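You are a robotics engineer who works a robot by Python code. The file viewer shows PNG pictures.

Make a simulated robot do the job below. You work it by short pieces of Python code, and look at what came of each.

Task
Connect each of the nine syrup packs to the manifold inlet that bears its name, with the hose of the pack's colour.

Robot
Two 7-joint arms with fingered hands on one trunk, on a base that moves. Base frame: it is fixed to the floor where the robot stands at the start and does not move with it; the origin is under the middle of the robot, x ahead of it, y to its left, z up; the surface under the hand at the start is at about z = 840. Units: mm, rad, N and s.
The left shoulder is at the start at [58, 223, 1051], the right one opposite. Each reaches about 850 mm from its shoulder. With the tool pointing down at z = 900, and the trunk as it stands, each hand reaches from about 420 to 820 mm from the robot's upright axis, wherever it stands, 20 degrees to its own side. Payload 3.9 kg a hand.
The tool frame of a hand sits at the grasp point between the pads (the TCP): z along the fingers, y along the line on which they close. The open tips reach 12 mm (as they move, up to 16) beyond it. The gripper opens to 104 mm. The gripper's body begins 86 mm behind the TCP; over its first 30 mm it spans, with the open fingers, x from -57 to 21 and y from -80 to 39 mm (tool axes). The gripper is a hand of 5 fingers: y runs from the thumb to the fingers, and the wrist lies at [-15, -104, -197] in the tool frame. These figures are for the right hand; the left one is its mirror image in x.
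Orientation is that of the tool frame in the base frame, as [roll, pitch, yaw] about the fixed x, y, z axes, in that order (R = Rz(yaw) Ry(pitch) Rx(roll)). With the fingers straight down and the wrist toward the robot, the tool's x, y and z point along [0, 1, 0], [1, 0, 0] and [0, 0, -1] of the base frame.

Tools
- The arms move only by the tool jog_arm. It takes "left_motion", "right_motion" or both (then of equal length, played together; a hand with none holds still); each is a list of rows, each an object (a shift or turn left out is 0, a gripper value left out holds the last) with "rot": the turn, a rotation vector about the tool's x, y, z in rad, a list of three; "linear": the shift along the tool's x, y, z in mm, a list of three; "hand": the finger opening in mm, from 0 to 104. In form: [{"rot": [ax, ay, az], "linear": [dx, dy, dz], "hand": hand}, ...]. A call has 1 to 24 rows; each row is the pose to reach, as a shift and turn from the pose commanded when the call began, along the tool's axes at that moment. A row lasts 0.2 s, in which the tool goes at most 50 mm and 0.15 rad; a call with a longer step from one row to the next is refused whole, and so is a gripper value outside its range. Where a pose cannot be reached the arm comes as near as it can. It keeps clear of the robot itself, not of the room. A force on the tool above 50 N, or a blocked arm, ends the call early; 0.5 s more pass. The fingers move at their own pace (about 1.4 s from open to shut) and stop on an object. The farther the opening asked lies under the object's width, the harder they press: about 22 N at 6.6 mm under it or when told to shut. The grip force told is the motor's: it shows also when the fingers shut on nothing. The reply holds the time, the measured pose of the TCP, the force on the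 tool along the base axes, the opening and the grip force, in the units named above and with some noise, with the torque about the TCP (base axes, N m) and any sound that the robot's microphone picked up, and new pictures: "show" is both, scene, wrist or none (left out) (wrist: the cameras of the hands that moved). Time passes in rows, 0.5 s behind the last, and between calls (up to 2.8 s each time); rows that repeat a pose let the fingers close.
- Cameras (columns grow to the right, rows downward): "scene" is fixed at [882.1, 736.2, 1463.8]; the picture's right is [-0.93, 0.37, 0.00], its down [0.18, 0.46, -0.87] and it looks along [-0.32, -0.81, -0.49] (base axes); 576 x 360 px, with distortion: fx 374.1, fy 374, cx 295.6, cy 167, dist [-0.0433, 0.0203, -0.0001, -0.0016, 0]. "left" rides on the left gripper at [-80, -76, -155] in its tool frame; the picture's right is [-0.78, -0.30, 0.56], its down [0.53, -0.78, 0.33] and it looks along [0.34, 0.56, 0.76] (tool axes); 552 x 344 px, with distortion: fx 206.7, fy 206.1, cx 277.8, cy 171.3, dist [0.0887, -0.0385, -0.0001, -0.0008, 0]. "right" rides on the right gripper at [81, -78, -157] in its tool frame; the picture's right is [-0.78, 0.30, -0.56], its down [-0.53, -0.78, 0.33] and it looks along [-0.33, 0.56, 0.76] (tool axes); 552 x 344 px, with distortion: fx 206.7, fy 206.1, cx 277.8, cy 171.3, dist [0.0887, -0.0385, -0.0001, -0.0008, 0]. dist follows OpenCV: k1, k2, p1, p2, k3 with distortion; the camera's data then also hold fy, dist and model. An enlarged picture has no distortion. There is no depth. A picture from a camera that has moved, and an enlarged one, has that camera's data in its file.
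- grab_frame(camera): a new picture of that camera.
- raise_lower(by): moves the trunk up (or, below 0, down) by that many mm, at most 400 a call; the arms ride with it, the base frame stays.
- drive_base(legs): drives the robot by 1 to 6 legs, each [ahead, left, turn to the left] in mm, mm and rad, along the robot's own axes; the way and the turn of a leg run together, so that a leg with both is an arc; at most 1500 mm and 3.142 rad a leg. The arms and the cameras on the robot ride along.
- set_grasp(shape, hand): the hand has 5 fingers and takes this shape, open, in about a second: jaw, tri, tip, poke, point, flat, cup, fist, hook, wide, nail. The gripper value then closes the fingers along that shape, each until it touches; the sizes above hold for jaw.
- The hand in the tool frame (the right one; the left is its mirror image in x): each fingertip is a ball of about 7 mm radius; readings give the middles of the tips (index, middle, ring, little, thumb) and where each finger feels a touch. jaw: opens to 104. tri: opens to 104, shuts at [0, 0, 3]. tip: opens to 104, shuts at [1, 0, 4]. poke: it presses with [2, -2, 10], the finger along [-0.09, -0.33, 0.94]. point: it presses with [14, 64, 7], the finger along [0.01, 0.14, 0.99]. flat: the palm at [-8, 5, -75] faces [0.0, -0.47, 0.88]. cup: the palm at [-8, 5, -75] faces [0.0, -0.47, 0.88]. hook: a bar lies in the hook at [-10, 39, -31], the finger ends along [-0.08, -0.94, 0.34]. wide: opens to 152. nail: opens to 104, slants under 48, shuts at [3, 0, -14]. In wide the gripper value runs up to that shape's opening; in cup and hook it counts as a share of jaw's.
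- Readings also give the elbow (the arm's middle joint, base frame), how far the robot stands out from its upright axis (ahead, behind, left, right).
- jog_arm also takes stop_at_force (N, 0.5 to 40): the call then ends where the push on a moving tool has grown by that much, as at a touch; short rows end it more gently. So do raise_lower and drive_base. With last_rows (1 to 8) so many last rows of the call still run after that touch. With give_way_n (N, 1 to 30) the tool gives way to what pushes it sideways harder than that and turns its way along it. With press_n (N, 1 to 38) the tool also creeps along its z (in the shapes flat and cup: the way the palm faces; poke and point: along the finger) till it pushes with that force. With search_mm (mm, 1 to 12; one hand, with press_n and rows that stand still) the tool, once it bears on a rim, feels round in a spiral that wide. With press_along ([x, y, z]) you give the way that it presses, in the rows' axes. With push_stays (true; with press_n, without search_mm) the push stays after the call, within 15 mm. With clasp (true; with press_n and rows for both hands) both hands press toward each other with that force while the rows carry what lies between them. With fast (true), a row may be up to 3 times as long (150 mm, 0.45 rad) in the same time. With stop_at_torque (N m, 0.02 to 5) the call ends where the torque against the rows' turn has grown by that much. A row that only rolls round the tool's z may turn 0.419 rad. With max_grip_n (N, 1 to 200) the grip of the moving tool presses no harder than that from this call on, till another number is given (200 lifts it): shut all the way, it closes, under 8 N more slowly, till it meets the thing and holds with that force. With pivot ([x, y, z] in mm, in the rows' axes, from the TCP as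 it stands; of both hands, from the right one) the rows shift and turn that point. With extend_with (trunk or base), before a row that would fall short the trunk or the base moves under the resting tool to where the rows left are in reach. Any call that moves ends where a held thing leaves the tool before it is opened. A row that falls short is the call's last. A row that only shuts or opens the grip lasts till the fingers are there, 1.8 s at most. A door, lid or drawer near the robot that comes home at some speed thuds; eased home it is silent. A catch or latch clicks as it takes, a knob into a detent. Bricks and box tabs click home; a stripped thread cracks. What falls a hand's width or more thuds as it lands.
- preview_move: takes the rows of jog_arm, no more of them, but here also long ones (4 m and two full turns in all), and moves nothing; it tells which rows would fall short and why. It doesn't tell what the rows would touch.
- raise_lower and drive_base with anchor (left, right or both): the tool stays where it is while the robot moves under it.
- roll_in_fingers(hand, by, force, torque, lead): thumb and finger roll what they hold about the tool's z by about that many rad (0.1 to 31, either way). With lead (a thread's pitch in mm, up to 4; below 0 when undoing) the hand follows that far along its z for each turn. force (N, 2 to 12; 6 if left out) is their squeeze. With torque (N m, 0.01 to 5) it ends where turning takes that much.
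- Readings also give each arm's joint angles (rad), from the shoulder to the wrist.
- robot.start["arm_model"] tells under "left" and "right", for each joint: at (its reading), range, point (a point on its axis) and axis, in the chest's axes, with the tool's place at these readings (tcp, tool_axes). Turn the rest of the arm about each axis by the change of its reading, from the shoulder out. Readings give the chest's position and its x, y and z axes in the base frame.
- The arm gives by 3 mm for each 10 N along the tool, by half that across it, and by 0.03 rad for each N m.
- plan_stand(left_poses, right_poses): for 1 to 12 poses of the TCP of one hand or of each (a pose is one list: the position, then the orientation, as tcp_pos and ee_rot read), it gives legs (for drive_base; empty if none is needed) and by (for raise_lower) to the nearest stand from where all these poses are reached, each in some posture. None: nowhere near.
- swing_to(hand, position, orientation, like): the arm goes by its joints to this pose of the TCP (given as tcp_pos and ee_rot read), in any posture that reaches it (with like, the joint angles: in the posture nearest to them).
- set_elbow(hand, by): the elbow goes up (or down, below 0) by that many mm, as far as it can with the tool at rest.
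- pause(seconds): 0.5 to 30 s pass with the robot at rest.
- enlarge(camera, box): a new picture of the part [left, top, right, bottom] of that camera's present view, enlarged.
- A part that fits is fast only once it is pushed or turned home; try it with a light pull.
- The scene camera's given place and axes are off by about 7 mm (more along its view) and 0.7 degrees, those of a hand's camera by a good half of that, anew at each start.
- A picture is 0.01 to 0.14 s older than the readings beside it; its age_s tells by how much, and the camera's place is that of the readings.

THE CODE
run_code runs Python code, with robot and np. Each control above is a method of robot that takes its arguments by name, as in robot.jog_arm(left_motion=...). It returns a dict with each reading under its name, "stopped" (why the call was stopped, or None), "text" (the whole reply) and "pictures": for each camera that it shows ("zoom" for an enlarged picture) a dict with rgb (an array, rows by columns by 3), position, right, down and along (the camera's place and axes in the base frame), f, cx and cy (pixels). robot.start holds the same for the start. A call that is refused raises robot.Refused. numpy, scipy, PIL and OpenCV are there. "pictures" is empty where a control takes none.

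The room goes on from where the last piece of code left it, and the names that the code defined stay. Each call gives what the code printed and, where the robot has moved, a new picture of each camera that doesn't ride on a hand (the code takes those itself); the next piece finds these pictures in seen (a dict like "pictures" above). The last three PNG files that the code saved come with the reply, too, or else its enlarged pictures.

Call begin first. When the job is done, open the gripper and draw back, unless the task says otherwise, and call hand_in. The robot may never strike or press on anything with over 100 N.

Request:
begin()

```text
The code runs in /workdir/runs/start0.
time_s: 0.0
left_tcp_pos: [504.7, -16.4, 1243.8]
left_ee_rot: [-3.14, 0.0, 1.57]
left_wrist_force: [0.2, 0.1, 0.1]
left_torque: [-0.01, -0.03, -0.03]
left_gripper_width: 103.5
left_grasp_force: 0.0
left_shape: jaw
left_fingertips: [[-5.7, 58.5, 3.0], [11.2, 58.5, 3.8], [28.0, 59.5, 1.0], [43.5, 56.4, -19.2], [-0.9, -59.5, 2.3]]
left_joint angles: [2.309, 0.019, -1.005, 1.059, 1.201, -2.012, 0.935]
left_elbow: [325.5, 210.3, 1236.2]
right_tcp_pos: [465.1, -381.3, 1270.2]
right_ee_rot: [3.141, 0.001, 1.569]
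right_wrist_force: [0.1, 0.5, -0.2]
right_torque: [0.04, 0.01, -0.04]
right_gripper_width: 103.6
right_grasp_force: 0.0
right_shape: jaw
right_fingertips: [[5.7, 58.2, 2.2], [-11.1, 59.2, 4.6], [-27.7, 59.0, -0.2], [-42.6, 57.6, -20.1], [-0.4, -59.1, 1.8]]
right_joint angles: [2.468, 0.86, -1.182, 1.192, -1.696, 2.012, -2.829]
right_elbow: [221.1, -460.2, 1206.9]
trunk travel left (down, up): [-175.0, 216.0]
robot x, y, heading: [2.9, -0.9, -0.002]
stands out: [580.0, 424.0, 289.0, 534.0]
chest position: [18.8, -1.7, 1057.1]
chest axes: [[0.9857, 0.0003, -0.1684], [0.0, 1.0, 0.0018], [0.1684, -0.0018, 0.9857]]
at 0 s; pictures: scene
```

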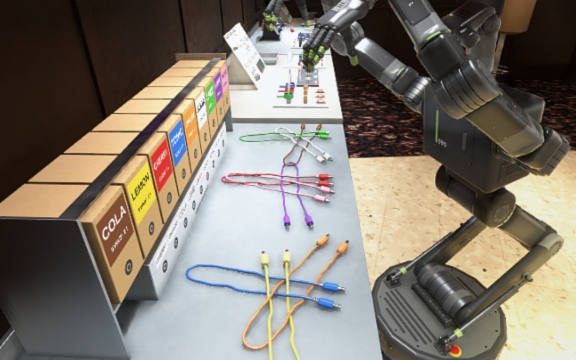

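```python
print(robot.start.keys())
print(robot.start['arm_model'])
from PIL import Image
def save(p,name):
    Image.fromarray(p['rgb']).save(name)
for c in ['left','right']:
    r=robot.grab_frame(camera=c)
    p=r['pictures'][c]
    print({k:v for k,v in p.items() if k!='rgb'})
    Image.fromarray(p['rgb']).resize((1104,688),Image.LANCZOS).save(c+'.png')
r=robot.enlarge(camera='scene',box=[60,50,360,360])
p=r['pictures']['zoom']; print(p['rgb'].shape,{k:v for k,v in p.items() if k!='rgb'})
save(p,'z.png')
```

```text
dict_keys(['stopped', 'text', 'time_s', 'left_tcp_pos', 'left_ee_rot', 'left_wrist_force', 'left_torque', 'left_gripper_width', 'left_grasp_force', 'left_shape', 'left_fingertips', 'left_joint angles', 'left_elbow', 'right_tcp_pos', 'right_ee_rot', 'right_wrist_force', 'right_torque', 'right_gripper_width', 'right_grasp_force', 'right_shape', 'right_fingertips', 'right_joint angles', 'right_elbow', 'trunk travel left (down, up)', 'robot x, y, heading', 'stands out', 'chest position', 'chest axes', 'pictures', 'arm_model'])
{'left': {'at': [2.3082, 0.01833, -1.00514, 1.05907, 1.20061, -2.01236, 0.93585], 'range': [[-1.15192, 2.96706], [-0.40143, 2.56563], [-2.56563, 2.56563], [0.03491, 2.51327], [-2.86234, 2.86234], [-2.00713, 2.00713], [-3.00197, 3.00197]], 'point': [[38.0, 155.5, 0.1], [38.0, 225.0, 0.0], [110.6, 226.9, 66.2], [273.1, 214.4, 228.8], [294.9, 152.8, 302.9], [306.5, 3.5, 443.9], [346.6, 3.4, 406.2]], 'axis': [[-0.0003, -1.0, 0.0018], [-0.6738, 0.0015, 0.739], [-0.7388, -0.0193, -0.6736], [0.5759, -0.5372, -0.6163], [-0.0566, 0.7258, -0.6856], [-0.5519, -0.595, -0.5843], [-0.7279, 0.0019, 0.6856]], 'slides': [False, False, False, False, False, False, False], 'tcp': [442.7, -12.0, 267.1], 'tool_axes': [[-0.0002, 1.0, -0.003], [0.9857, 0.0007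, 0.1687], [0.1687, -0.0029, -0.9857]]}, 'right': {'at': [2.46859, 0.86027, -1.18089, 1.19154, -1.69594, 2.01219, -2.82848], 'range': [[-1.15192, 2.96706], [-0.40143, 2.56563], [-2.56563, 2.56563], [0.03491, 2.51327], [-2.86234, 2.86234], [-2.00713, 2.00713], [-3.00197, 3.00197]], 'point': [[37.9, -151.6, 0.7], [37.9, -221.1, 0.8], [77.7, -295.6, 51.1], [173.5, -457.1, 184.2], [207.0, -448.5, 276.8], [264.3, -390.6, 465.6], [304.3, -390.8, 427.9]], 'axis': [[-0.0003, -1.0, 0.0018], [0.7831, -0.0014, -0.6219], [0.4053, -0.7573, 0.5121], [-0.9036, -0.2469, 0.3501], [0.2789, 0.2812, 0.9182], [-0.2098, 0.9509, -0.2275], [0.7282, -0.0033, -0.6854]], 'slides': [False, False, False, False, False, False, False], 'tcp': [400.6, -376.4, 288.8], 'tool_axes': [[0.0014, 1.0, -0.0033], [0.9856, -0.0009, 0.1691], [0.1691, -0.0035, -0.9856]]}}
{'position': array([ 428.3,  -97. , 1397.9]), 'right': array([-0.2955, -0.7766, -0.5564]), 'down': array([-0.7778,  0.5337, -0.3319]), 'along': array([ 0.5547,  0.3347, -0.7617]), 'f': 206.7, 'cx': 277.8, 'cy': 171.3, 'fy': 206.1, 'dist': array([ 0.0887, -0.0385, -0.0001, -0.0008,  0.    ]), 'model': 'radial', 'age_s': 0.12}
{'position': array([ 390.2, -299.6, 1428.6]), 'right': array([ 0.2968, -0.7757,  0.557 ]), 'down': array([-0.7767, -0.5355, -0.3318]), 'along': array([ 0.5556, -0.3341, -0.7613]), 'f': 206.7, 'cx': 277.8, 'cy': 171.3, 'fy': 206.1, 'dist': array([ 0.0887, -0.0385, -0.0001, -0.0008,  0.    ]), 'model': 'radial', 'age_s': 0.141}
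(358, 576, 3) {'position': array([ 882.1,  736.2, 1463.8]), 'right': array([-0.9302,  0.3672,  0.    ]), 'down': array([ 0.1803,  0.4568, -0.8711]), 'along': array([-0.3198, -0.8103, -0.4911]), 'f': 425.2, 'cx': 365.6, 'cy': 134.8, 'age_s': 0.126}
at 0 s; pictures: left.png, right.png, z.png
```

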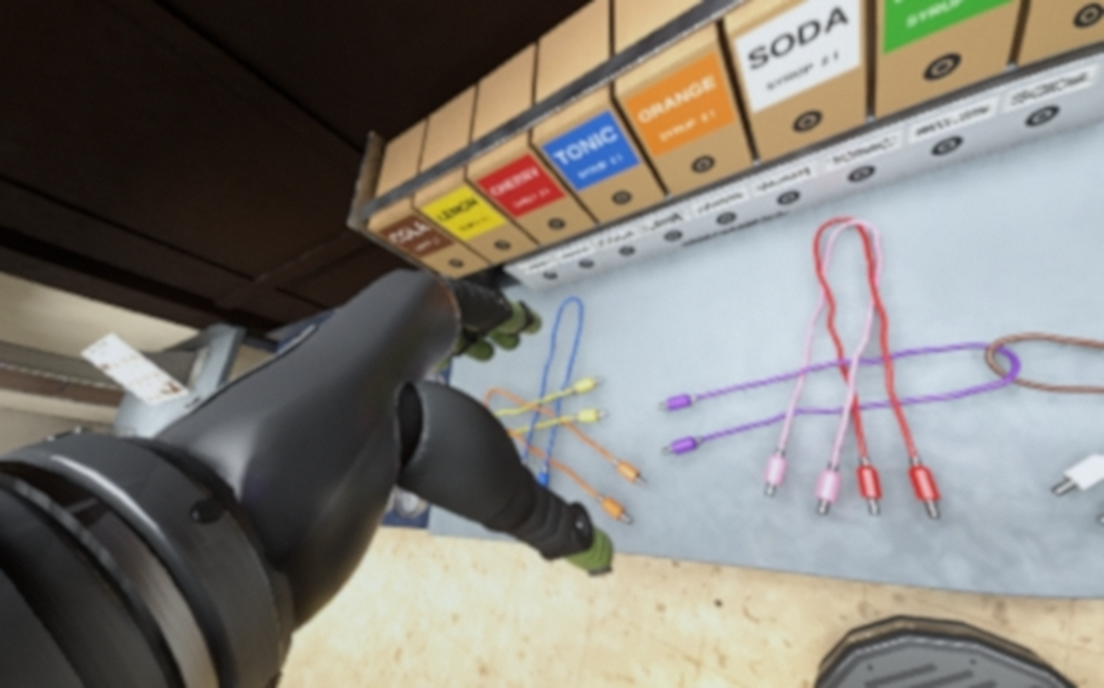

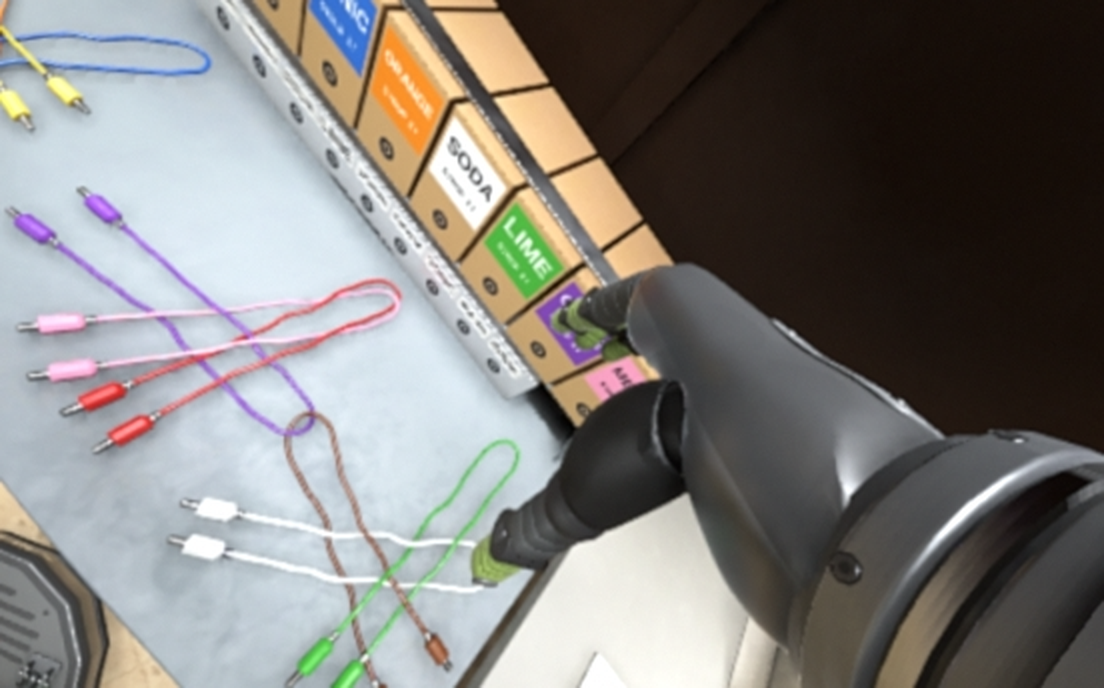

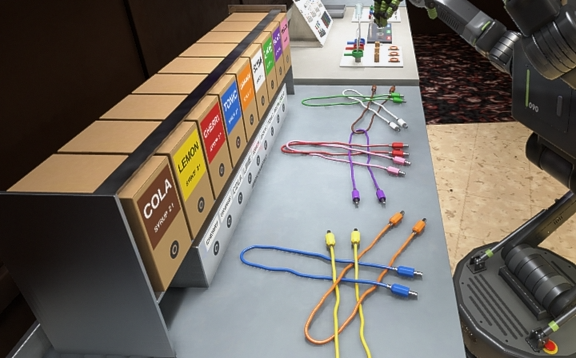

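```python
import cv2, pickle
from scipy.spatial.transform import Rotation as Rot
np.set_printoptions(precision=3,suppress=True,linewidth=160)
def ray(p,u,v):
    if 'dist' in p and p.get('dist') is not None:
        K=np.array([[p['f'],0,p['cx']],[0,p.get('fy',p['f']),p['cy']],[0,0,1.]])
        xy=cv2.undistortPointsIter(np.array([[[u,v]]],float),K,np.array(p['dist']),None,None,(3,50,1e-9))[0,0]
    else:
        xy=[(u-p['cx'])/p['f'],(v-p['cy'])/p.get('fy',p['f'])]
    d=xy[0]*np.array(p['right'])+xy[1]*np.array(p['down'])+np.array(p['along'])
    return np.array(p['position'],float),d/np.linalg.norm(d)
def onz(p,u,v,z):
    o,d=ray(p,u,v); return o+d*(z-o[2])/d[2]
def onplane(p,u,v,p0,n):
    o,d=ray(p,u,v); return o+d*np.dot(np.array(p0)-o,n)/np.dot(d,n)
def proj(p,P):
    P=np.atleast_2d(np.array(P,float))-p['position']
    c=np.stack([P@p['right'],P@p['down'],P@p['along']],1)
    K=np.array([[p['f'],0,p['cx']],[0,p.get('fy',p['f']),p['cy']],[0,0,1.]])
    d=np.array(p['dist']) if p.get('dist') is not None else np.zeros(5)
    return cv2.projectPoints(c,np.zeros(3),np.zeros(3),K,d)[0][:,0]
def tri(rays):
    A=np.zeros((3,3));b=np.zeros(3)
    for o,d in rays:
        M=np.eye(3)-np.outer(d,d);A+=M;b+=M@o
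    X=np.linalg.solve(A,b)
    return X,[float(np.linalg.norm(np.cross(X-o,d))) for o,d in rays]
def zoom(cam,box):
    return robot.enlarge(camera=cam,box=[int(b) for b in box])['pictures']['zoom']
def grab(cam):
    return robot.grab_frame(camera=cam)['pictures'][cam]
def sv(p,name,s=2):
    im=Image.fromarray(p['rgb'] if isinstance(p,dict) else p)
    im.resize((int(im.width*s),int(im.height*s)),Image.LANCZOS).save(name)
L0=grab('left');R0=grab('right');S0=grab('scene')
z1=zoom('left',[250,70,400,165]); z2=zoom('left',[390,10,552,110]); z3=zoom('scene',[100,170,220,310])
sv(z1,'a.png');sv(z2,'b.png');sv(z3,'c.png')
print(z1['rgb'].shape,z3['rgb'].shape)
```

```text
(347, 552, 3) (358, 576, 3)
at 0 s; pictures: a.png, b.png, c.png
```

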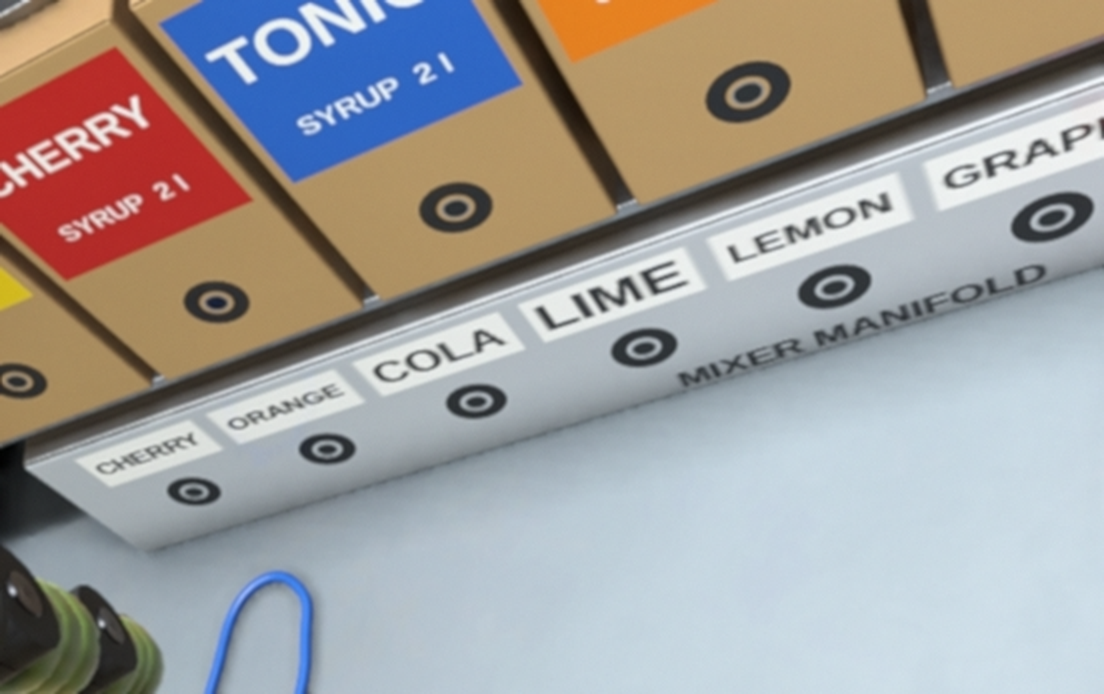

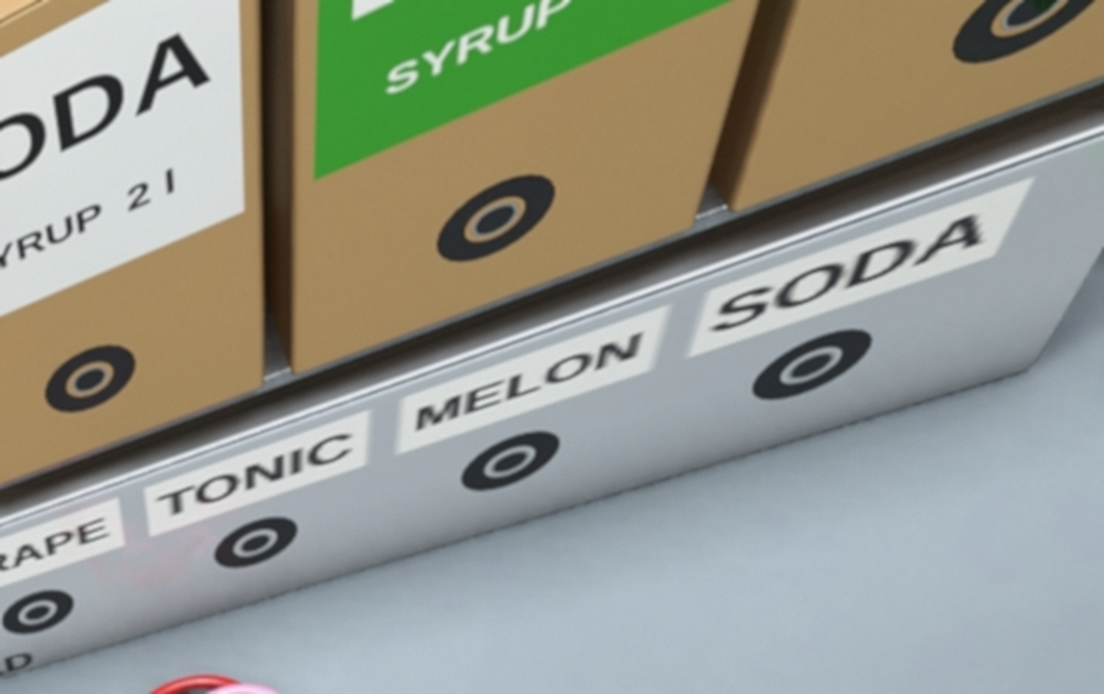

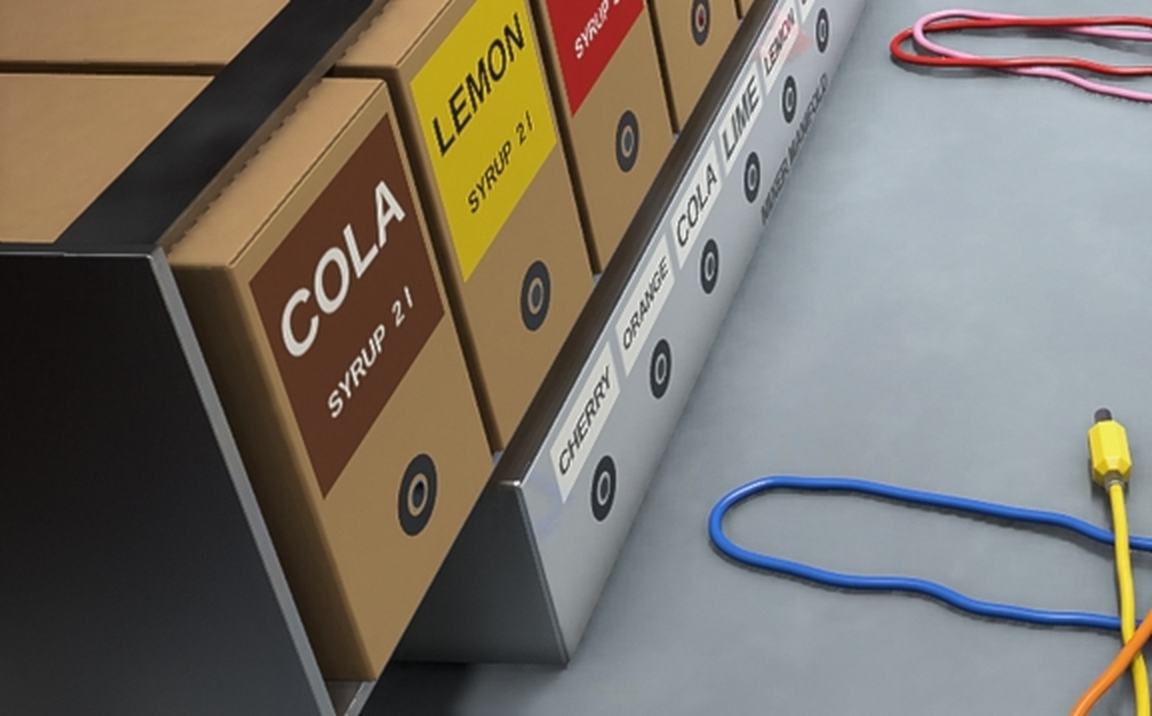

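```python
z4=zoom('left',[365,205,485,280]); z5=zoom('scene',[170,220,370,360]); z6=zoom('scene',[210,110,350,240])
sv(z4,'a.png');sv(z5,'b.png');sv(z6,'c.png')
```

```text
at 0 s; pictures: a.png, b.png, c.png
```

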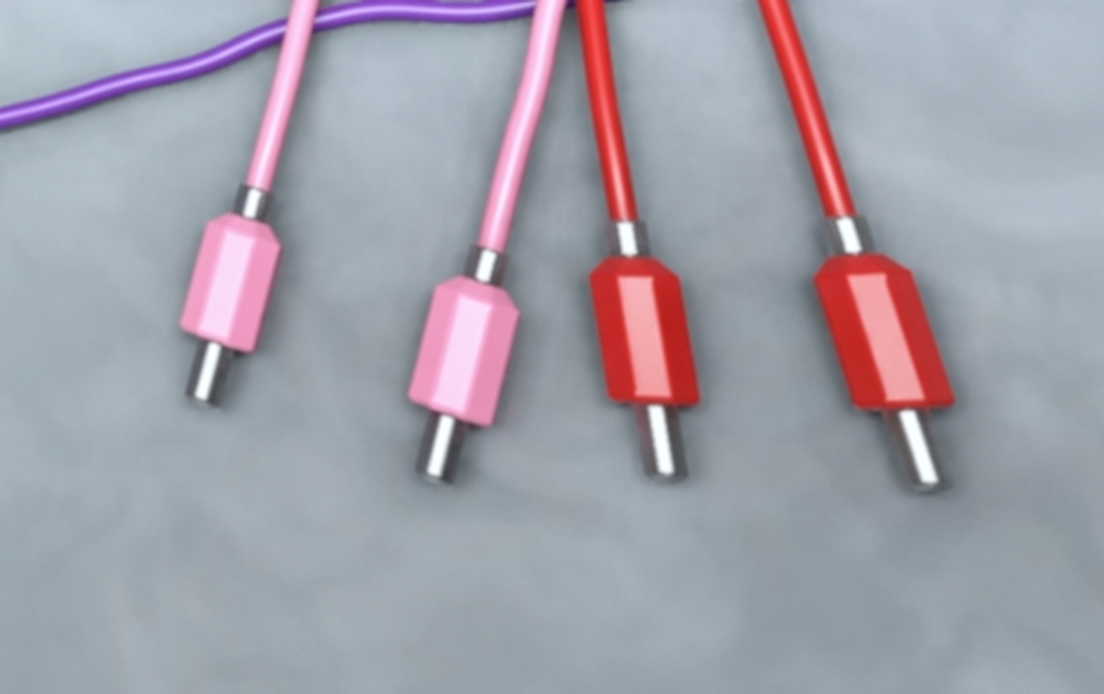

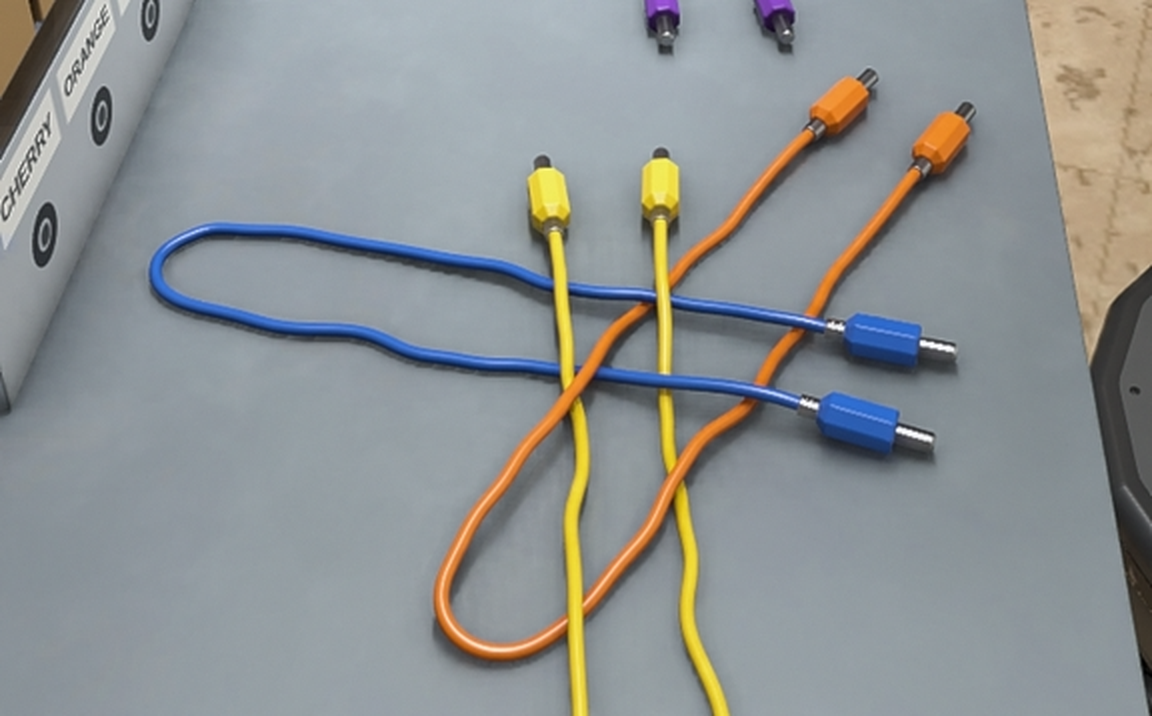

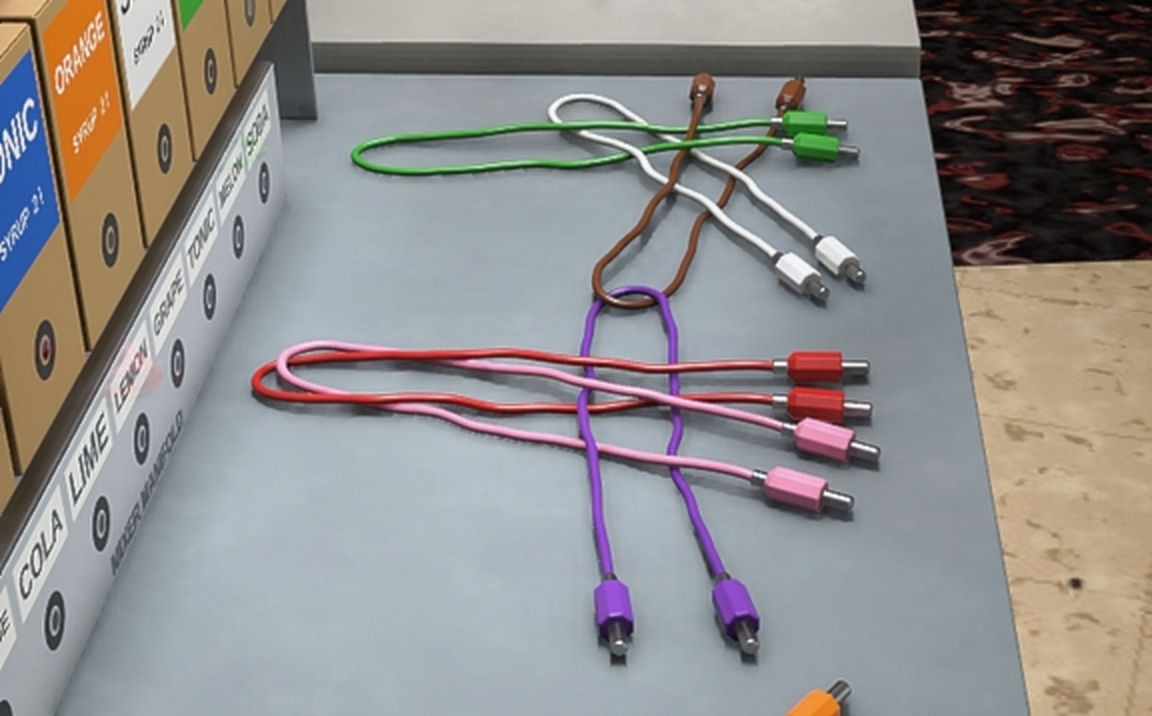

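```python
h=lambda u,v:((u+.5)/2-.5,(v+.5)/2-.5)
Lp=[(456,263),(502,245),(556,224),(622,197),(703,163),(807,121),(941,67),(1089,15),None]
Rp=[None,None,None,(330,73),(387,148),(440,219),(490,286),(538,349),(584,408)]
Lm=[(550,275),(587,264),(627,251),(673,236),(726,218),(788,198),(861,174),(946,146),(1042,115)]
Rm=[(223,15),(259,65),(296,112),(333,158),(367,203),(401,245),(432,287),(463,327),(493,366)]
for a,b in zip(Lp+Lm,Rp+Rm):
    if a and b:
        print(tri([ray(L0,*h(*a)),ray(R0,*h(*b))]))
# plugs
for a,b in [((777,468),(63,323)),((828,486),(73,369)),((869,481),(102,397)),((924,484),(130,431)),((678,402),(103,207)),((683,445),(35,228))]:
    print(tri([ray(L0,*h(*a)),ray(R0,*h(*b))]))
# coupling dims
for uv in [(925,485),(905,408),(858,262),(838,215),(825,330),(932,330)]:
    print(onz(z4,*h(*uv),850))
```

```text
(array([863.79 , -82.828, 983.491]), [3.885910130256774, 3.885910130256293])
(array([ 823.875, -179.984,  981.761]), [4.058702255735545, 4.058702255735516])
(array([ 783.594, -277.658,  978.018]), [3.8725972848464107, 3.8725972848463455])
(array([ 743.018, -377.321,  974.4  ]), [4.1271084938870795, 4.127108493886975])
(array([ 701.014, -478.03 ,  972.732]), [3.555998513511704, 3.555998513511844])
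(array([937.628,  95.316, 874.492]), [3.8464899177456835, 3.8464899177456604])
(array([907.438,  26.712, 871.112]), [4.512415088826888, 4.512415088827283])
(array([881.859, -40.416, 866.645]), [4.423868900124429, 4.42386890012429])
(array([ 856.118, -109.489,  861.813]), [3.918768788793697, 3.9187687887934217])
(array([ 825.179, -179.551,  861.82 ]), [4.896174687696383, 4.896174687696034])
(array([ 797.023, -249.834,  859.175]), [3.822355125599517, 3.822355125599678])
(array([ 765.433, -320.057,  858.619]), [4.7045306236884485, 4.704530623688581])
(array([ 736.344, -391.617,  856.069]), [4.879920928299622, 4.879920928299436])
(array([ 705.615, -463.25 ,  856.01 ]), [5.148681833756204, 5.14868183375628])
(array([506.637, -53.31 , 832.17 ]), [5.766456359863689, 5.7664563598637315])
(array([472.668, -87.295, 826.419]), [5.030395117012854, 5.030395117012892])
(array([ 461.692, -122.824,  827.475]), [6.5039290938318475, 6.503929093831733])
(array([ 443.215, -161.101,  825.263]), [5.88482578248818, 5.88482578248802])
(array([631.709,   9.723, 832.355]), [4.737208493886781, 4.73720849388683])
(array([577.895,  32.736, 826.721]), [5.518542748689929, 5.5185427486897645])
[ 420.867 -147.953  850.   ]
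[ 434.327 -153.925  850.   ]
[ 461.528 -164.353  850.   ]
[ 470.975 -167.104  850.   ]
[ 452.341 -151.134  850.   ]
[ 445.256 -167.114  850.   ]
at 0 s; pictures: none, as the robot has not moved
```

```python
import time, os
print(os.cpu_count())
t=time.time()
for sh in ['tri','nail','tip']:
    r=robot.set_grasp(shape=sh,hand='left')
    print(sh,r['left_fingertips'],r['left_gripper_width'])
    r=robot.jog_arm(left_motion=[{'hand':20}])
    print(sh,r['left_fingertips'],r['left_gripper_width'],r['time_s'],time.time()-t)
    a=zoom('scene',[290,0,410,90]); b=grab('left')
    im=np.vstack([a['rgb'][:,:552],b['rgb']])
    sv(im,sh+'.png',1.5)
print(r['text'])
```

```text
2
tri [[-8.2, 58.0, 2.7], [9.0, 59.3, 3.7], [24.9, -8.4, -50.0], [36.2, -10.0, -54.9], [-0.9, -59.5, 2.3]] 102.0
tri [[-9.8, 17.4, 4.1], [8.3, 17.7, 3.7], [24.8, -7.6, -55.1], [36.4, -9.1, -62.7], [-0.5, -17.8, 2.9]] 19.2 3.6 2.0627410411834717
nail [[-0.5, 56.2, 3.2], [8.8, -3.0, -46.6], [24.8, -7.6, -55.1], [36.4, -9.1, -62.7], [0.9, -58.6, 2.4]] 102.6
nail [[-3.2, 17.1, -14.0], [8.7, -4.5, -47.2], [24.8, -7.6, -55.1], [36.4, -9.1, -62.7], [-1.7, -17.8, -15.4]] 20.2 6.9 7.844605922698975
tip [[-0.7, 54.1, 4.4], [8.7, -4.5, -47.2], [24.8, -7.6, -55.1], [36.4, -9.1, -62.7], [-0.9, -57.1, 2.8]] 94.5
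tip [[-0.7, 15.4, 4.1], [8.7, -4.5, -47.2], [24.9, -6.7, -56.2], [36.2, -8.1, -62.2], [-0.1, -17.3, 2.9]] 20.0 10.1 12.371126651763916
time_s: 10.1
left_tcp_pos: [503.8, -15.6, 1244.6]
left_ee_rot: [-3.14, -0.002, 1.57]
left_wrist_force: [0.4, -0.1, 0.2]
left_mean force: [-0.06, -0.01, -0.08]
left_torque: [0.0, 0.0, 0.01]
left_gripper_width: 20.0
left_grasp_force: 0.0
left_shape: tip
left_fingertips: [[-0.7, 15.4, 4.1], [8.7, -4.5, -47.2], [24.9, -6.7, -56.2], [36.2, -8.1, -62.2], [-0.1, -17.3, 2.9]]
left_joint angles: [2.309, 0.019, -1.004, 1.061, 1.203, -2.016, 0.935]
left_elbow: [326.9, 212.5, 1235.5]
right_tcp_pos: [464.9, -380.9, 1269.8]
right_ee_rot: [3.141, -0.001, 1.567]
right_wrist_force: [-0.3, 0.2, 0.2]
right_mean force: [-0.09, -0.08, -0.15]
right_torque: [0.02, 0.01, 0.0]
right_gripper_width: 103.6
right_grasp_force: 0.0
right_shape: jaw
right_fingertips: [[5.7, 58.2, 2.2], [-11.1, 59.2, 4.6], [-27.7, 59.0, -0.2], [-42.6, 57.6, -20.1], [-0.4, -59.1, 1.8]]
right_joint angles: [2.468, 0.86, -1.18, 1.194, -1.695, 2.012, -2.826]
right_elbow: [221.1, -460.2, 1206.9]
left joints allow a turn about the tool's z of: [1.745, -0.873]
trunk travel left (down, up): [-175.0, 216.0]
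robot x, y, heading: [2.9, -0.9, -0.002]
stands out: [546.0, 424.0, 290.0, 534.0]
chest position: [18.7, -1.7, 1057.1]
chest axes: [[0.9857, 0.0003, -0.1683], [0.0, 1.0, 0.0018], [0.1683, -0.0018, 0.9857]]
at 10 s; pictures: scene, tri.png, nail.png, tip.png
```

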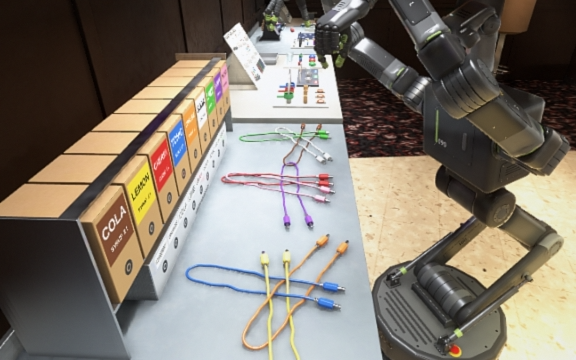

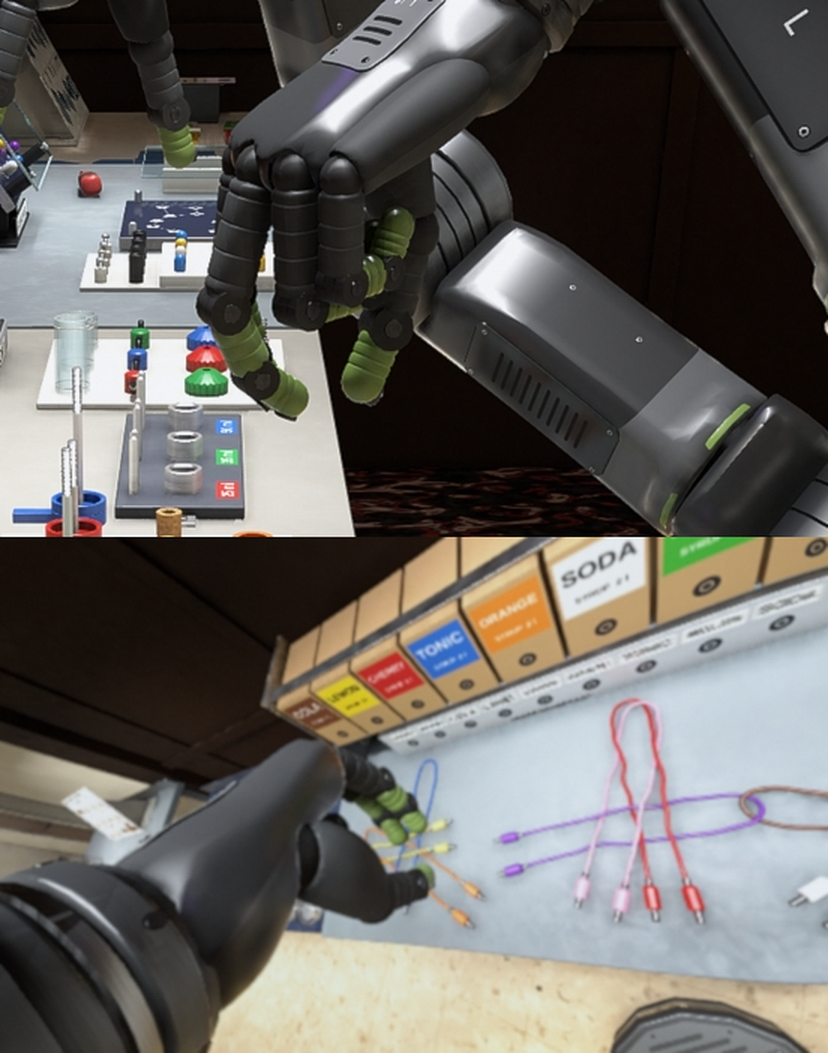

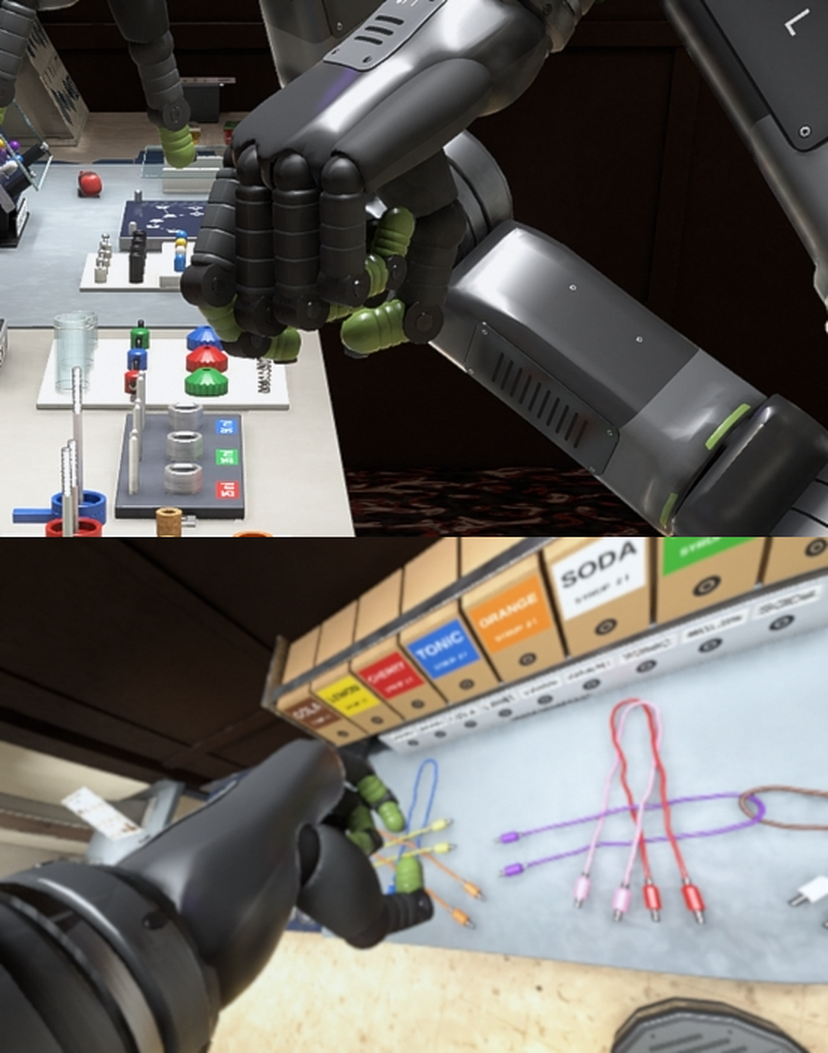

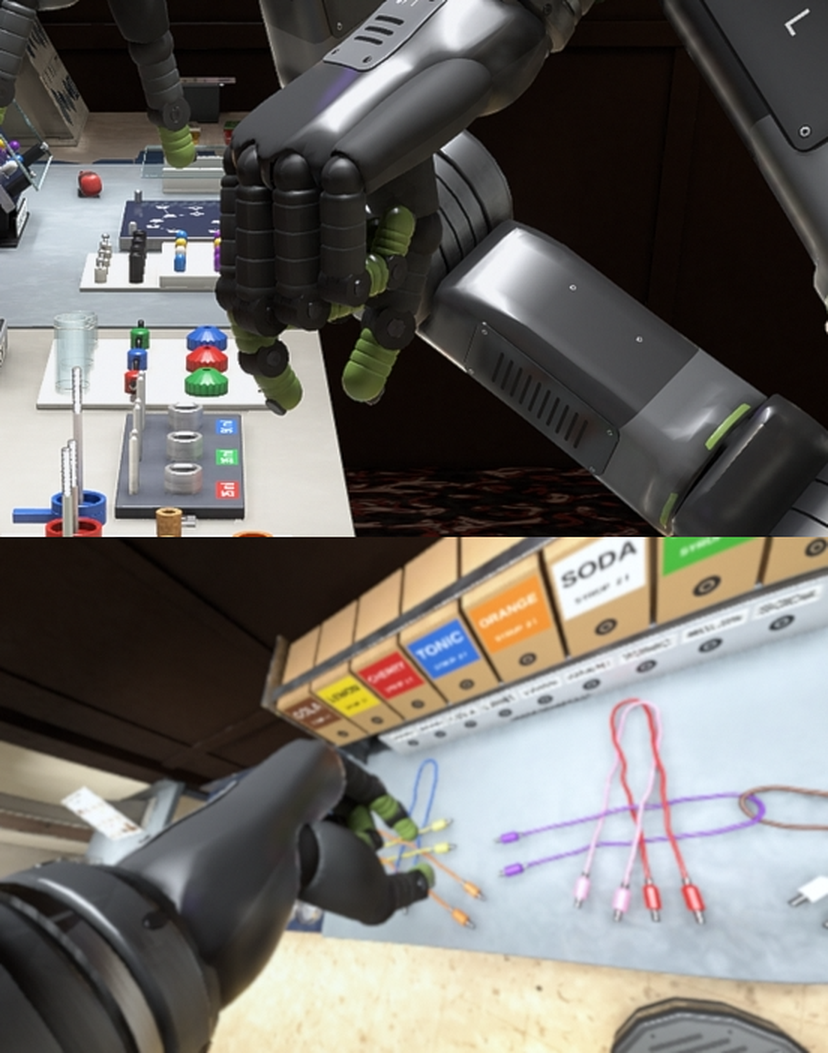

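```python
lib=r'''
import numpy as np, cv2, time, pickle
from PIL import Image, ImageDraw
from scipy.spatial.transform import Rotation as Rot
from scipy.optimize import least_squares
def unit(v):
    v=np.array(v,float); return v/np.linalg.norm(v)
def RV(v): return Rot.from_rotvec(np.array(v,float)).as_matrix()
def rv(R): return Rot.from_matrix(R).as_rotvec()
def E2R(e): return Rot.from_euler('xyz',e).as_matrix()
def R2E(R): return Rot.from_matrix(R).as_euler('xyz')
ST={}
def upd(r):
    for k,v in r.items():
        if k not in('pictures',): ST[k]=v
    return r
def pose(h,r=None):
    r=r or ST
    return np.array(r[h+'_tcp_pos'],float),E2R(r[h+'_ee_rot'])
def brief(h,r=None):
    r=r or ST
    print(h,'t',r['time_s'],'pos',r[h+'_tcp_pos'],'F',r.get(h+'_mean force',r[h+'_wrist_force']) if r is not ST else r[h+'_wrist_force'],'w',r[h+'_gripper_width'],'g',r[h+'_grasp_force'],'q',np.round(r[h+'_joint angles'],2).tolist(),'stop:',r['stopped'])
AM=robot.start['arm_model']
def fk_chest(h,q):
    m=AM[h]; R=np.eye(3); t=np.zeros(3); pts=[];axs=[]
    for i in range(7):
        p=R@np.array(m['point'][i])+t; a=R@np.array(m['axis'][i]); a/=np.linalg.norm(a)
        pts.append(p);axs.append(a)
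        Ri=cv2.Rodrigues(a*(q[i]-m['at'][i]))[0]
        R=Ri@R; t=Ri@(t-p)+p
    return R@np.array(m['tcp'])+t, R@np.array(m['tool_axes']).T, np.array(pts), np.array(axs)
def chest(r=None):
    r=r or ST
    return np.array(r['chest position'],float),np.array(r['chest axes'],float).T
def fk(h,q,ch=None):
    c,C=ch or chest()
    p,R,pts,axs=fk_chest(h,q)
    return C@p+c,C@R,pts@C.T+c,axs@C.T
def ik(h,P,R,q0,ch=None,it=60,center=0.0):
    rg=np.array(AM[h]['range']); q=np.clip(np.array(q0,float),rg[:,0],rg[:,1]); mid=rg.mean(1); half=(rg[:,1]-rg[:,0])/2
    for k in range(it):
        p,Rc,pts,axs=fk(h,q,ch)
        e=np.r_[(P-p)/300,cv2.Rodrigues(R@Rc.T)[0][:,0]]
        J=np.vstack([np.cross(axs,p-pts).T/300,axs.T])
        if np.linalg.norm(e)<1e-3 and (center==0 or k>25): break
        W=np.ones(7)
        for rep in range(2):
            Jw=J*W; Ji=Jw.T@np.linalg.inv(Jw@Jw.T+1e-3*np.eye(6)); dq=W*(Ji@e)
            if center and k<it-10:
                u=(q-mid)/half; g=-center*u**5; dq+=(np.eye(7)-np.linalg.pinv(J)@J)@g
            bad=((q+dq>rg[:,1])|(q+dq<rg[:,0]))
            if not bad.any(): break
            W[bad]=0.05
        n=np.abs(dq).max()
        if n>0.4: dq*=0.4/n
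        q=np.clip(q+dq,rg[:,0],rg[:,1])
    p,Rc,pts,axs=fk(h,q,ch)
    err=np.linalg.norm(P-p)+300*np.linalg.norm(cv2.Rodrigues(R@Rc.T)[0])
    return q,err,float(np.minimum(q-rg[:,0],rg[:,1]-q).min())
def rows_to(h,way,step=35,astep=0.12,start=None):
    p0,R0=start or pose(h); rows=[]; pa,Ra=p0,R0
    for P,R in way:
        P=np.array(P,float); R=Ra if R is None else R
        w=rv(Ra.T@R); n=max(1,int(np.ceil(max(np.linalg.norm(P-pa)/step,np.linalg.norm(w)/astep))))
        for i in range(1,n+1):
            rows.append((pa+(P-pa)*i/n,Ra@RV(w*i/n)))
        pa,Ra=P,R
    return rows
def rel(start,rows,hand=None):
    p0,R0=start; out=[]
    for P,R in rows:
        d={'linear':(R0.T@(P-p0)).tolist(),'rot':rv(R0.T@R).tolist()}
        if hand is not None: d['hand']=float(hand)
        out.append(d)
    return out
def jog(h,rows,**kw):
    return upd(robot.jog_arm(**{h+'_motion':rows},**kw))
def go(h,way,step=35,astep=0.12,hand=None,quiet=False,**kw):
    start=pose(h); rows=rows_to(h,way,step,astep,start); r=None
    while rows:
        k=0
        while k<min(24,len(rows)) and np.linalg.norm(rv(start[1].T@rows[k][1]))<2.8: k+=1
        part,rows=rows[:k],rows[k:]
        r=jog(h,rel(start,part,hand),**kw)
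        e=np.linalg.norm(pose(h)[0]-part[-1][0]); ea=np.linalg.norm(rv(pose(h)[1].T@part[-1][1]))
        if r['stopped'] or e>12 or ea>0.08:
            if not quiet: print('!! go ended:',r['stopped'],'err',round(e,1),round(ea,3))
            r['bad']=True
            return r
        start=part[-1]
    r['bad']=False
    return r
def zoom(cam,box):
    r=upd(robot.enlarge(camera=cam,box=[int(round(b)) for b in box])); return r['pictures']['zoom']
def grab(cam):
    r=upd(robot.grab_frame(camera=cam)); return r['pictures'][cam]
'''
open('/workdir/runs/start0/lib1.py','w').write(lib); exec(lib)
upd(r)
for i in range(4):
    rr=robot.grab_frame(camera='left'); p=rr['pictures']['left']; print(p['position'],p['along'],rr.get('left_tcp_pos'),rr.get('left_ee_rot'),rr.get('time_s'))
print(rr.keys())
for hh in ['left','right']:
    p,R,pts,axs=fk(hh,ST[hh+'_joint angles']); print(p,pose(hh)[0],rv(R.T@pose(hh)[1]),pts[3])
r=upd(robot.drive_base(legs=[[0,0,-0.394]])); print(r['text'])
```

```text
[ 426.6  -96.6 1398.1] [ 0.553  0.336 -0.762] None None None
[ 426.6  -96.6 1398.1] [ 0.553  0.336 -0.762] None None None
[ 426.6  -96.6 1398.1] [ 0.553  0.336 -0.762] None None None
[ 426.6  -96.6 1398.1] [ 0.553  0.336 -0.762] None None None
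dict_keys(['stopped', 'text', 'taken', 'pictures'])
[ 498.756  -13.627 1246.063] [ 503.8  -15.6 1244.6] [-0.     0.001 -0.   ] [ 326.248  212.602 1237.288]
[ 462.111 -377.625 1273.669] [ 464.9 -380.9 1269.8] [0.001 0.003 0.004] [ 220.845 -459.022 1208.597]
time_s: 11.8
left_tcp_pos: [459.3, -207.1, 1244.4]
left_ee_rot: [-3.141, -0.002, 1.175]
left_wrist_force: [-0.6, -0.7, 0.2]
left_torque: [0.0, 0.0, -0.01]
left_gripper_width: 19.9
left_grasp_force: 0.1
left_shape: tip
left_fingertips: [[-0.7, 15.4, 4.1], [8.7, -4.5, -47.2], [24.9, -6.7, -56.2], [37.1, -7.9, -61.4], [-0.1, -17.3, 2.9]]
left_joint angles: [2.309, 0.021, -1.004, 1.061, 1.203, -2.016, 0.935]
left_elbow: [382.2, 71.1, 1237.8]
right_tcp_pos: [284.0, -530.4, 1271.5]
right_ee_rot: [-3.14, 0.0, 1.177]
right_wrist_force: [-0.1, -0.1, 0.1]
right_torque: [0.03, -0.01, -0.04]
right_gripper_width: 103.3
right_grasp_force: 0.0
right_shape: jaw
right_fingertips: [[5.7, 58.2, 2.2], [-11.1, 59.2, 4.6], [-27.7, 59.0, -0.2], [-42.6, 57.6, -20.1], [-0.4, -59.1, 1.8]]
right_joint angles: [2.468, 0.859, -1.182, 1.19, -1.695, 2.012, -2.827]
right_elbow: [31.5, -508.1, 1207.7]
trunk travel left (down, up): [-175.0, 216.0]
robot x, y, heading: [-3.1, -1.9, -0.391]
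stands out: [546.0, 423.0, 290.0, 533.0]
chest position: [18.8, -9.3, 1056.1]
chest axes: [[0.91, -0.3788, -0.1686], [0.3845, 0.9231, 0.0014], [0.1551, -0.0661, 0.9857]]
at 12 s; pictures: scene
```

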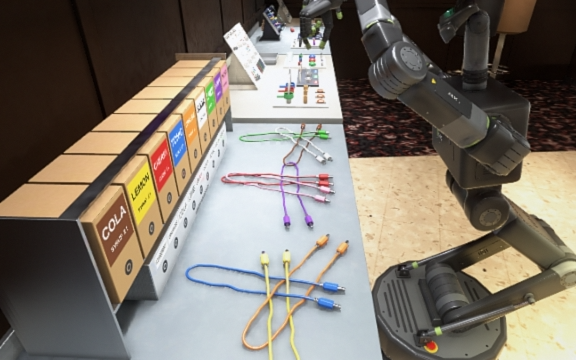

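```python
lib2=r'''
PSI=-0.394; RT=RV([0,0,PSI])   # table frame -> base frame
def pose(h,r=None):
    r=r or ST
    return RT.T@np.array(r[h+'_tcp_pos'],float),RT.T@E2R(r[h+'_ee_rot'])
def chest(r=None):
    r=r or ST
    return RT.T@np.array(r['chest position'],float),RT.T@np.array(r['chest axes'],float).T
def force(h,r=None):
    r=r or ST
    return RT.T@np.array(r[h+'_wrist_force'],float)
def base():
    b=ST['robot x, y, heading']; return np.r_[(RT.T@[b[0],b[1],0])[:2],b[2]-PSI]
def brief(h,r=None):
    r=r or ST
    print(h,'t',r['time_s'],'pos',pose(h,r)[0].round(1),'F',force(h,r).round(1),'w',r[h+'_gripper_width'],'g',r[h+'_grasp_force'],'q',np.round(r[h+'_joint angles'],2).tolist(),'stop:',r['stopped'])
def Q(h): return np.array(ST[h+'_joint angles'],float)
def toT(p,cam):
    p=dict(p)
    for k in('position','right','down','along'): p[k]=RT.T@np.array(p[k],float)
    p['cam']=cam
    return p
def zoom(cam,box):
    return toT(robot.enlarge(camera=cam,box=[int(round(b)) for b in box])['pictures']['zoom'],cam)
def grab(cam):
    return toT(robot.grab_frame(camera=cam)['pictures'][cam],cam)
def swing(h,P,R,like=None):
    kw={} if like is None else {'like':[float(x) for x in like]}
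    return upd(robot.swing_to(hand=h,position=(RT@P).tolist(),orientation=R2E(RT@R).tolist(),**kw))
SG={'right':1,'left':-1}
def Rgrasp(h,yaw,th,roll=0.0):
    # plug axis a at heading yaw; index side forward, fingers tilted by th toward the plug's tip
    a=np.array([np.cos(yaw),np.sin(yaw),0]); dn=np.array([0,0,-1.])
    z=np.sin(th)*a+np.cos(th)*dn; x=SG[h]*(np.cos(th)*a-np.sin(th)*dn); y=np.cross(z,x)
    return RV(a*roll)@np.stack([x,y,z],1)
def iks(h,P,R,n=25,ch=None,seed=0):
    rg=np.array(AM[h]['range']); rs=np.random.RandomState(seed); out=[]
    for i in range(n):
        q,e,m=ik(h,P,R,rg[:,0]+(rg[:,1]-rg[:,0])*rs.uniform(.1,.9,7),ch,center=0.3)
        if e<2 and not any(np.abs(q-o[0]).max()<0.5 for o in out): out.append((q,m,fk(h,q,ch)[2][3]))
    return sorted(out,key=lambda o:-o[1])
'''
open('lib2.py','w').write(lib2); exec(lib2)
print(base(),chest(),pose('left')[0],pose('right')[0])
t=time.time()
for y in [100,0,-150,-300,-450]:
    print('y',y)
    for o in iks('right',np.array([760,y,885.]),Rgrasp('right',0,np.radians(33)),n=14)[:3]: print('   ',o[0].round(2),round(o[1],2),o[2].round())
print(time.time()-t)
```

```text
[-2.133 -2.944  0.003] (array([  20.93,   -1.37, 1056.1 ]), array([[ 0.986,  0.001,  0.169],
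       [-0.   ,  1.   , -0.001],
       [-0.169,  0.001,  0.986]])) [ 503.611  -14.914 1244.4  ] [ 465.853 -380.738 1271.5  ]
y 100
y 0
y -150
    [ 1.75  0.03 -1.65  0.67  0.8  -1.56  2.44] 0.43 [ 386. -211. 1053.]
    [ 1.84  0.   -1.93  0.67 -2.07  1.48 -0.65] 0.41 [ 385. -206. 1077.]
    [ 1.49 -0.07 -0.8   0.67 -0.05 -1.67  2.16] 0.33 [ 378. -186.  984.]
y -300
    [ 1.88  0.37 -1.93  0.92 -2.13  1.37 -0.71] 0.63 [ 369. -323. 1086.]
    [ 1.7   0.39 -1.51  0.92  0.68 -1.5   2.32] 0.5 [ 368. -330. 1039.]
    [ 1.39  0.24 -0.7   0.92 -0.02 -1.62  1.98] 0.39 [ 365. -289.  955.]
y -450
    [ 1.83  0.58 -1.86  0.81 -2.17  1.18 -0.95] 0.69 [ 341. -387. 1072.]
    [ 1.49  0.53 -0.92  0.81  0.31 -1.38  1.92] 0.63 [ 343. -374.  990.]
    [ 1.33  0.15  0.19  0.81 -0.64 -1.3   1.47] 0.55 [ 363. -274.  941.]
2.5155177116394043
at 12 s; pictures: none, as the robot has not moved
```

```python
S0t=toT(S0,'scene');L0t=toT(L0,'left');R0t=toT(R0,'right');z3t=toT(z3,'scene');z1t=toT(z1,'left')
# cherry inlet, orange inlet in scene zoom + left zoom
for a,b in [((603,487),(194,491)),((660,368),(327,449)),((709,266),(476,401)),((752,178),(644,347)),((789,99),(834,287)),((627,141),(216,302)),((535,295),(20,381))]:
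    print(tri([ray(z3t,*h(*a)),ray(z1t,*h(*b))]))
X=tri([ray(z3t,*h(603,487)),ray(z1t,*h(194,491))])[0][0]
for n,uv in [('cola top',(235,266)),('cola top r',(385,80)),('cola bot',(372,679)),('man top',(520,485)),('man bot',(567,662)),('cola port',(418,493))]:
    print(n,onplane(z3t,*h(*uv),[X,0,0],[1,0,0]))
for uv in [(343,124),(382,359),(228,124),(30,359)]:
    print(onz(S0t,*uv,840))
```

```text
(array([819.738, 437.196, 890.805]), [1.3584924230929332, 1.3584924230929958])
(array([817.273, 364.154, 892.195]), [1.4845369900857832, 1.48453699008585])
(array([815.05 , 291.357, 893.504]), [1.375400274062375, 1.3754002740623847])
(array([812.77 , 218.892, 894.559]), [1.107956157547246, 1.1079561575472971])
(array([810.182, 146.867, 896.497]), [1.4929129598060744, 1.4929129598062758])
(array([ 817.232,  349.189, 1004.665]), [2.7315532144002725, 2.731553214400473])
(array([ 821.02 ,  450.625, 1002.079]), [2.9534079640051774, 2.9534079640050432])
cola top [ 819.738  613.855 1145.153]
cola top r [ 819.738  518.265 1144.462]
cola bot [819.738 614.68  983.638]
man top [819.738 501.73  955.689]
man bot [819.738 501.287 860.28 ]
cola port [ 819.738  563.861 1012.627]
[ 356.055 -465.822  840.   ]
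[384.36  608.868 840.   ]
[ 847.356 -456.821  840.   ]
[1015.124  622.716  840.   ]
at 12 s; pictures: none, as the robot has not moved
```

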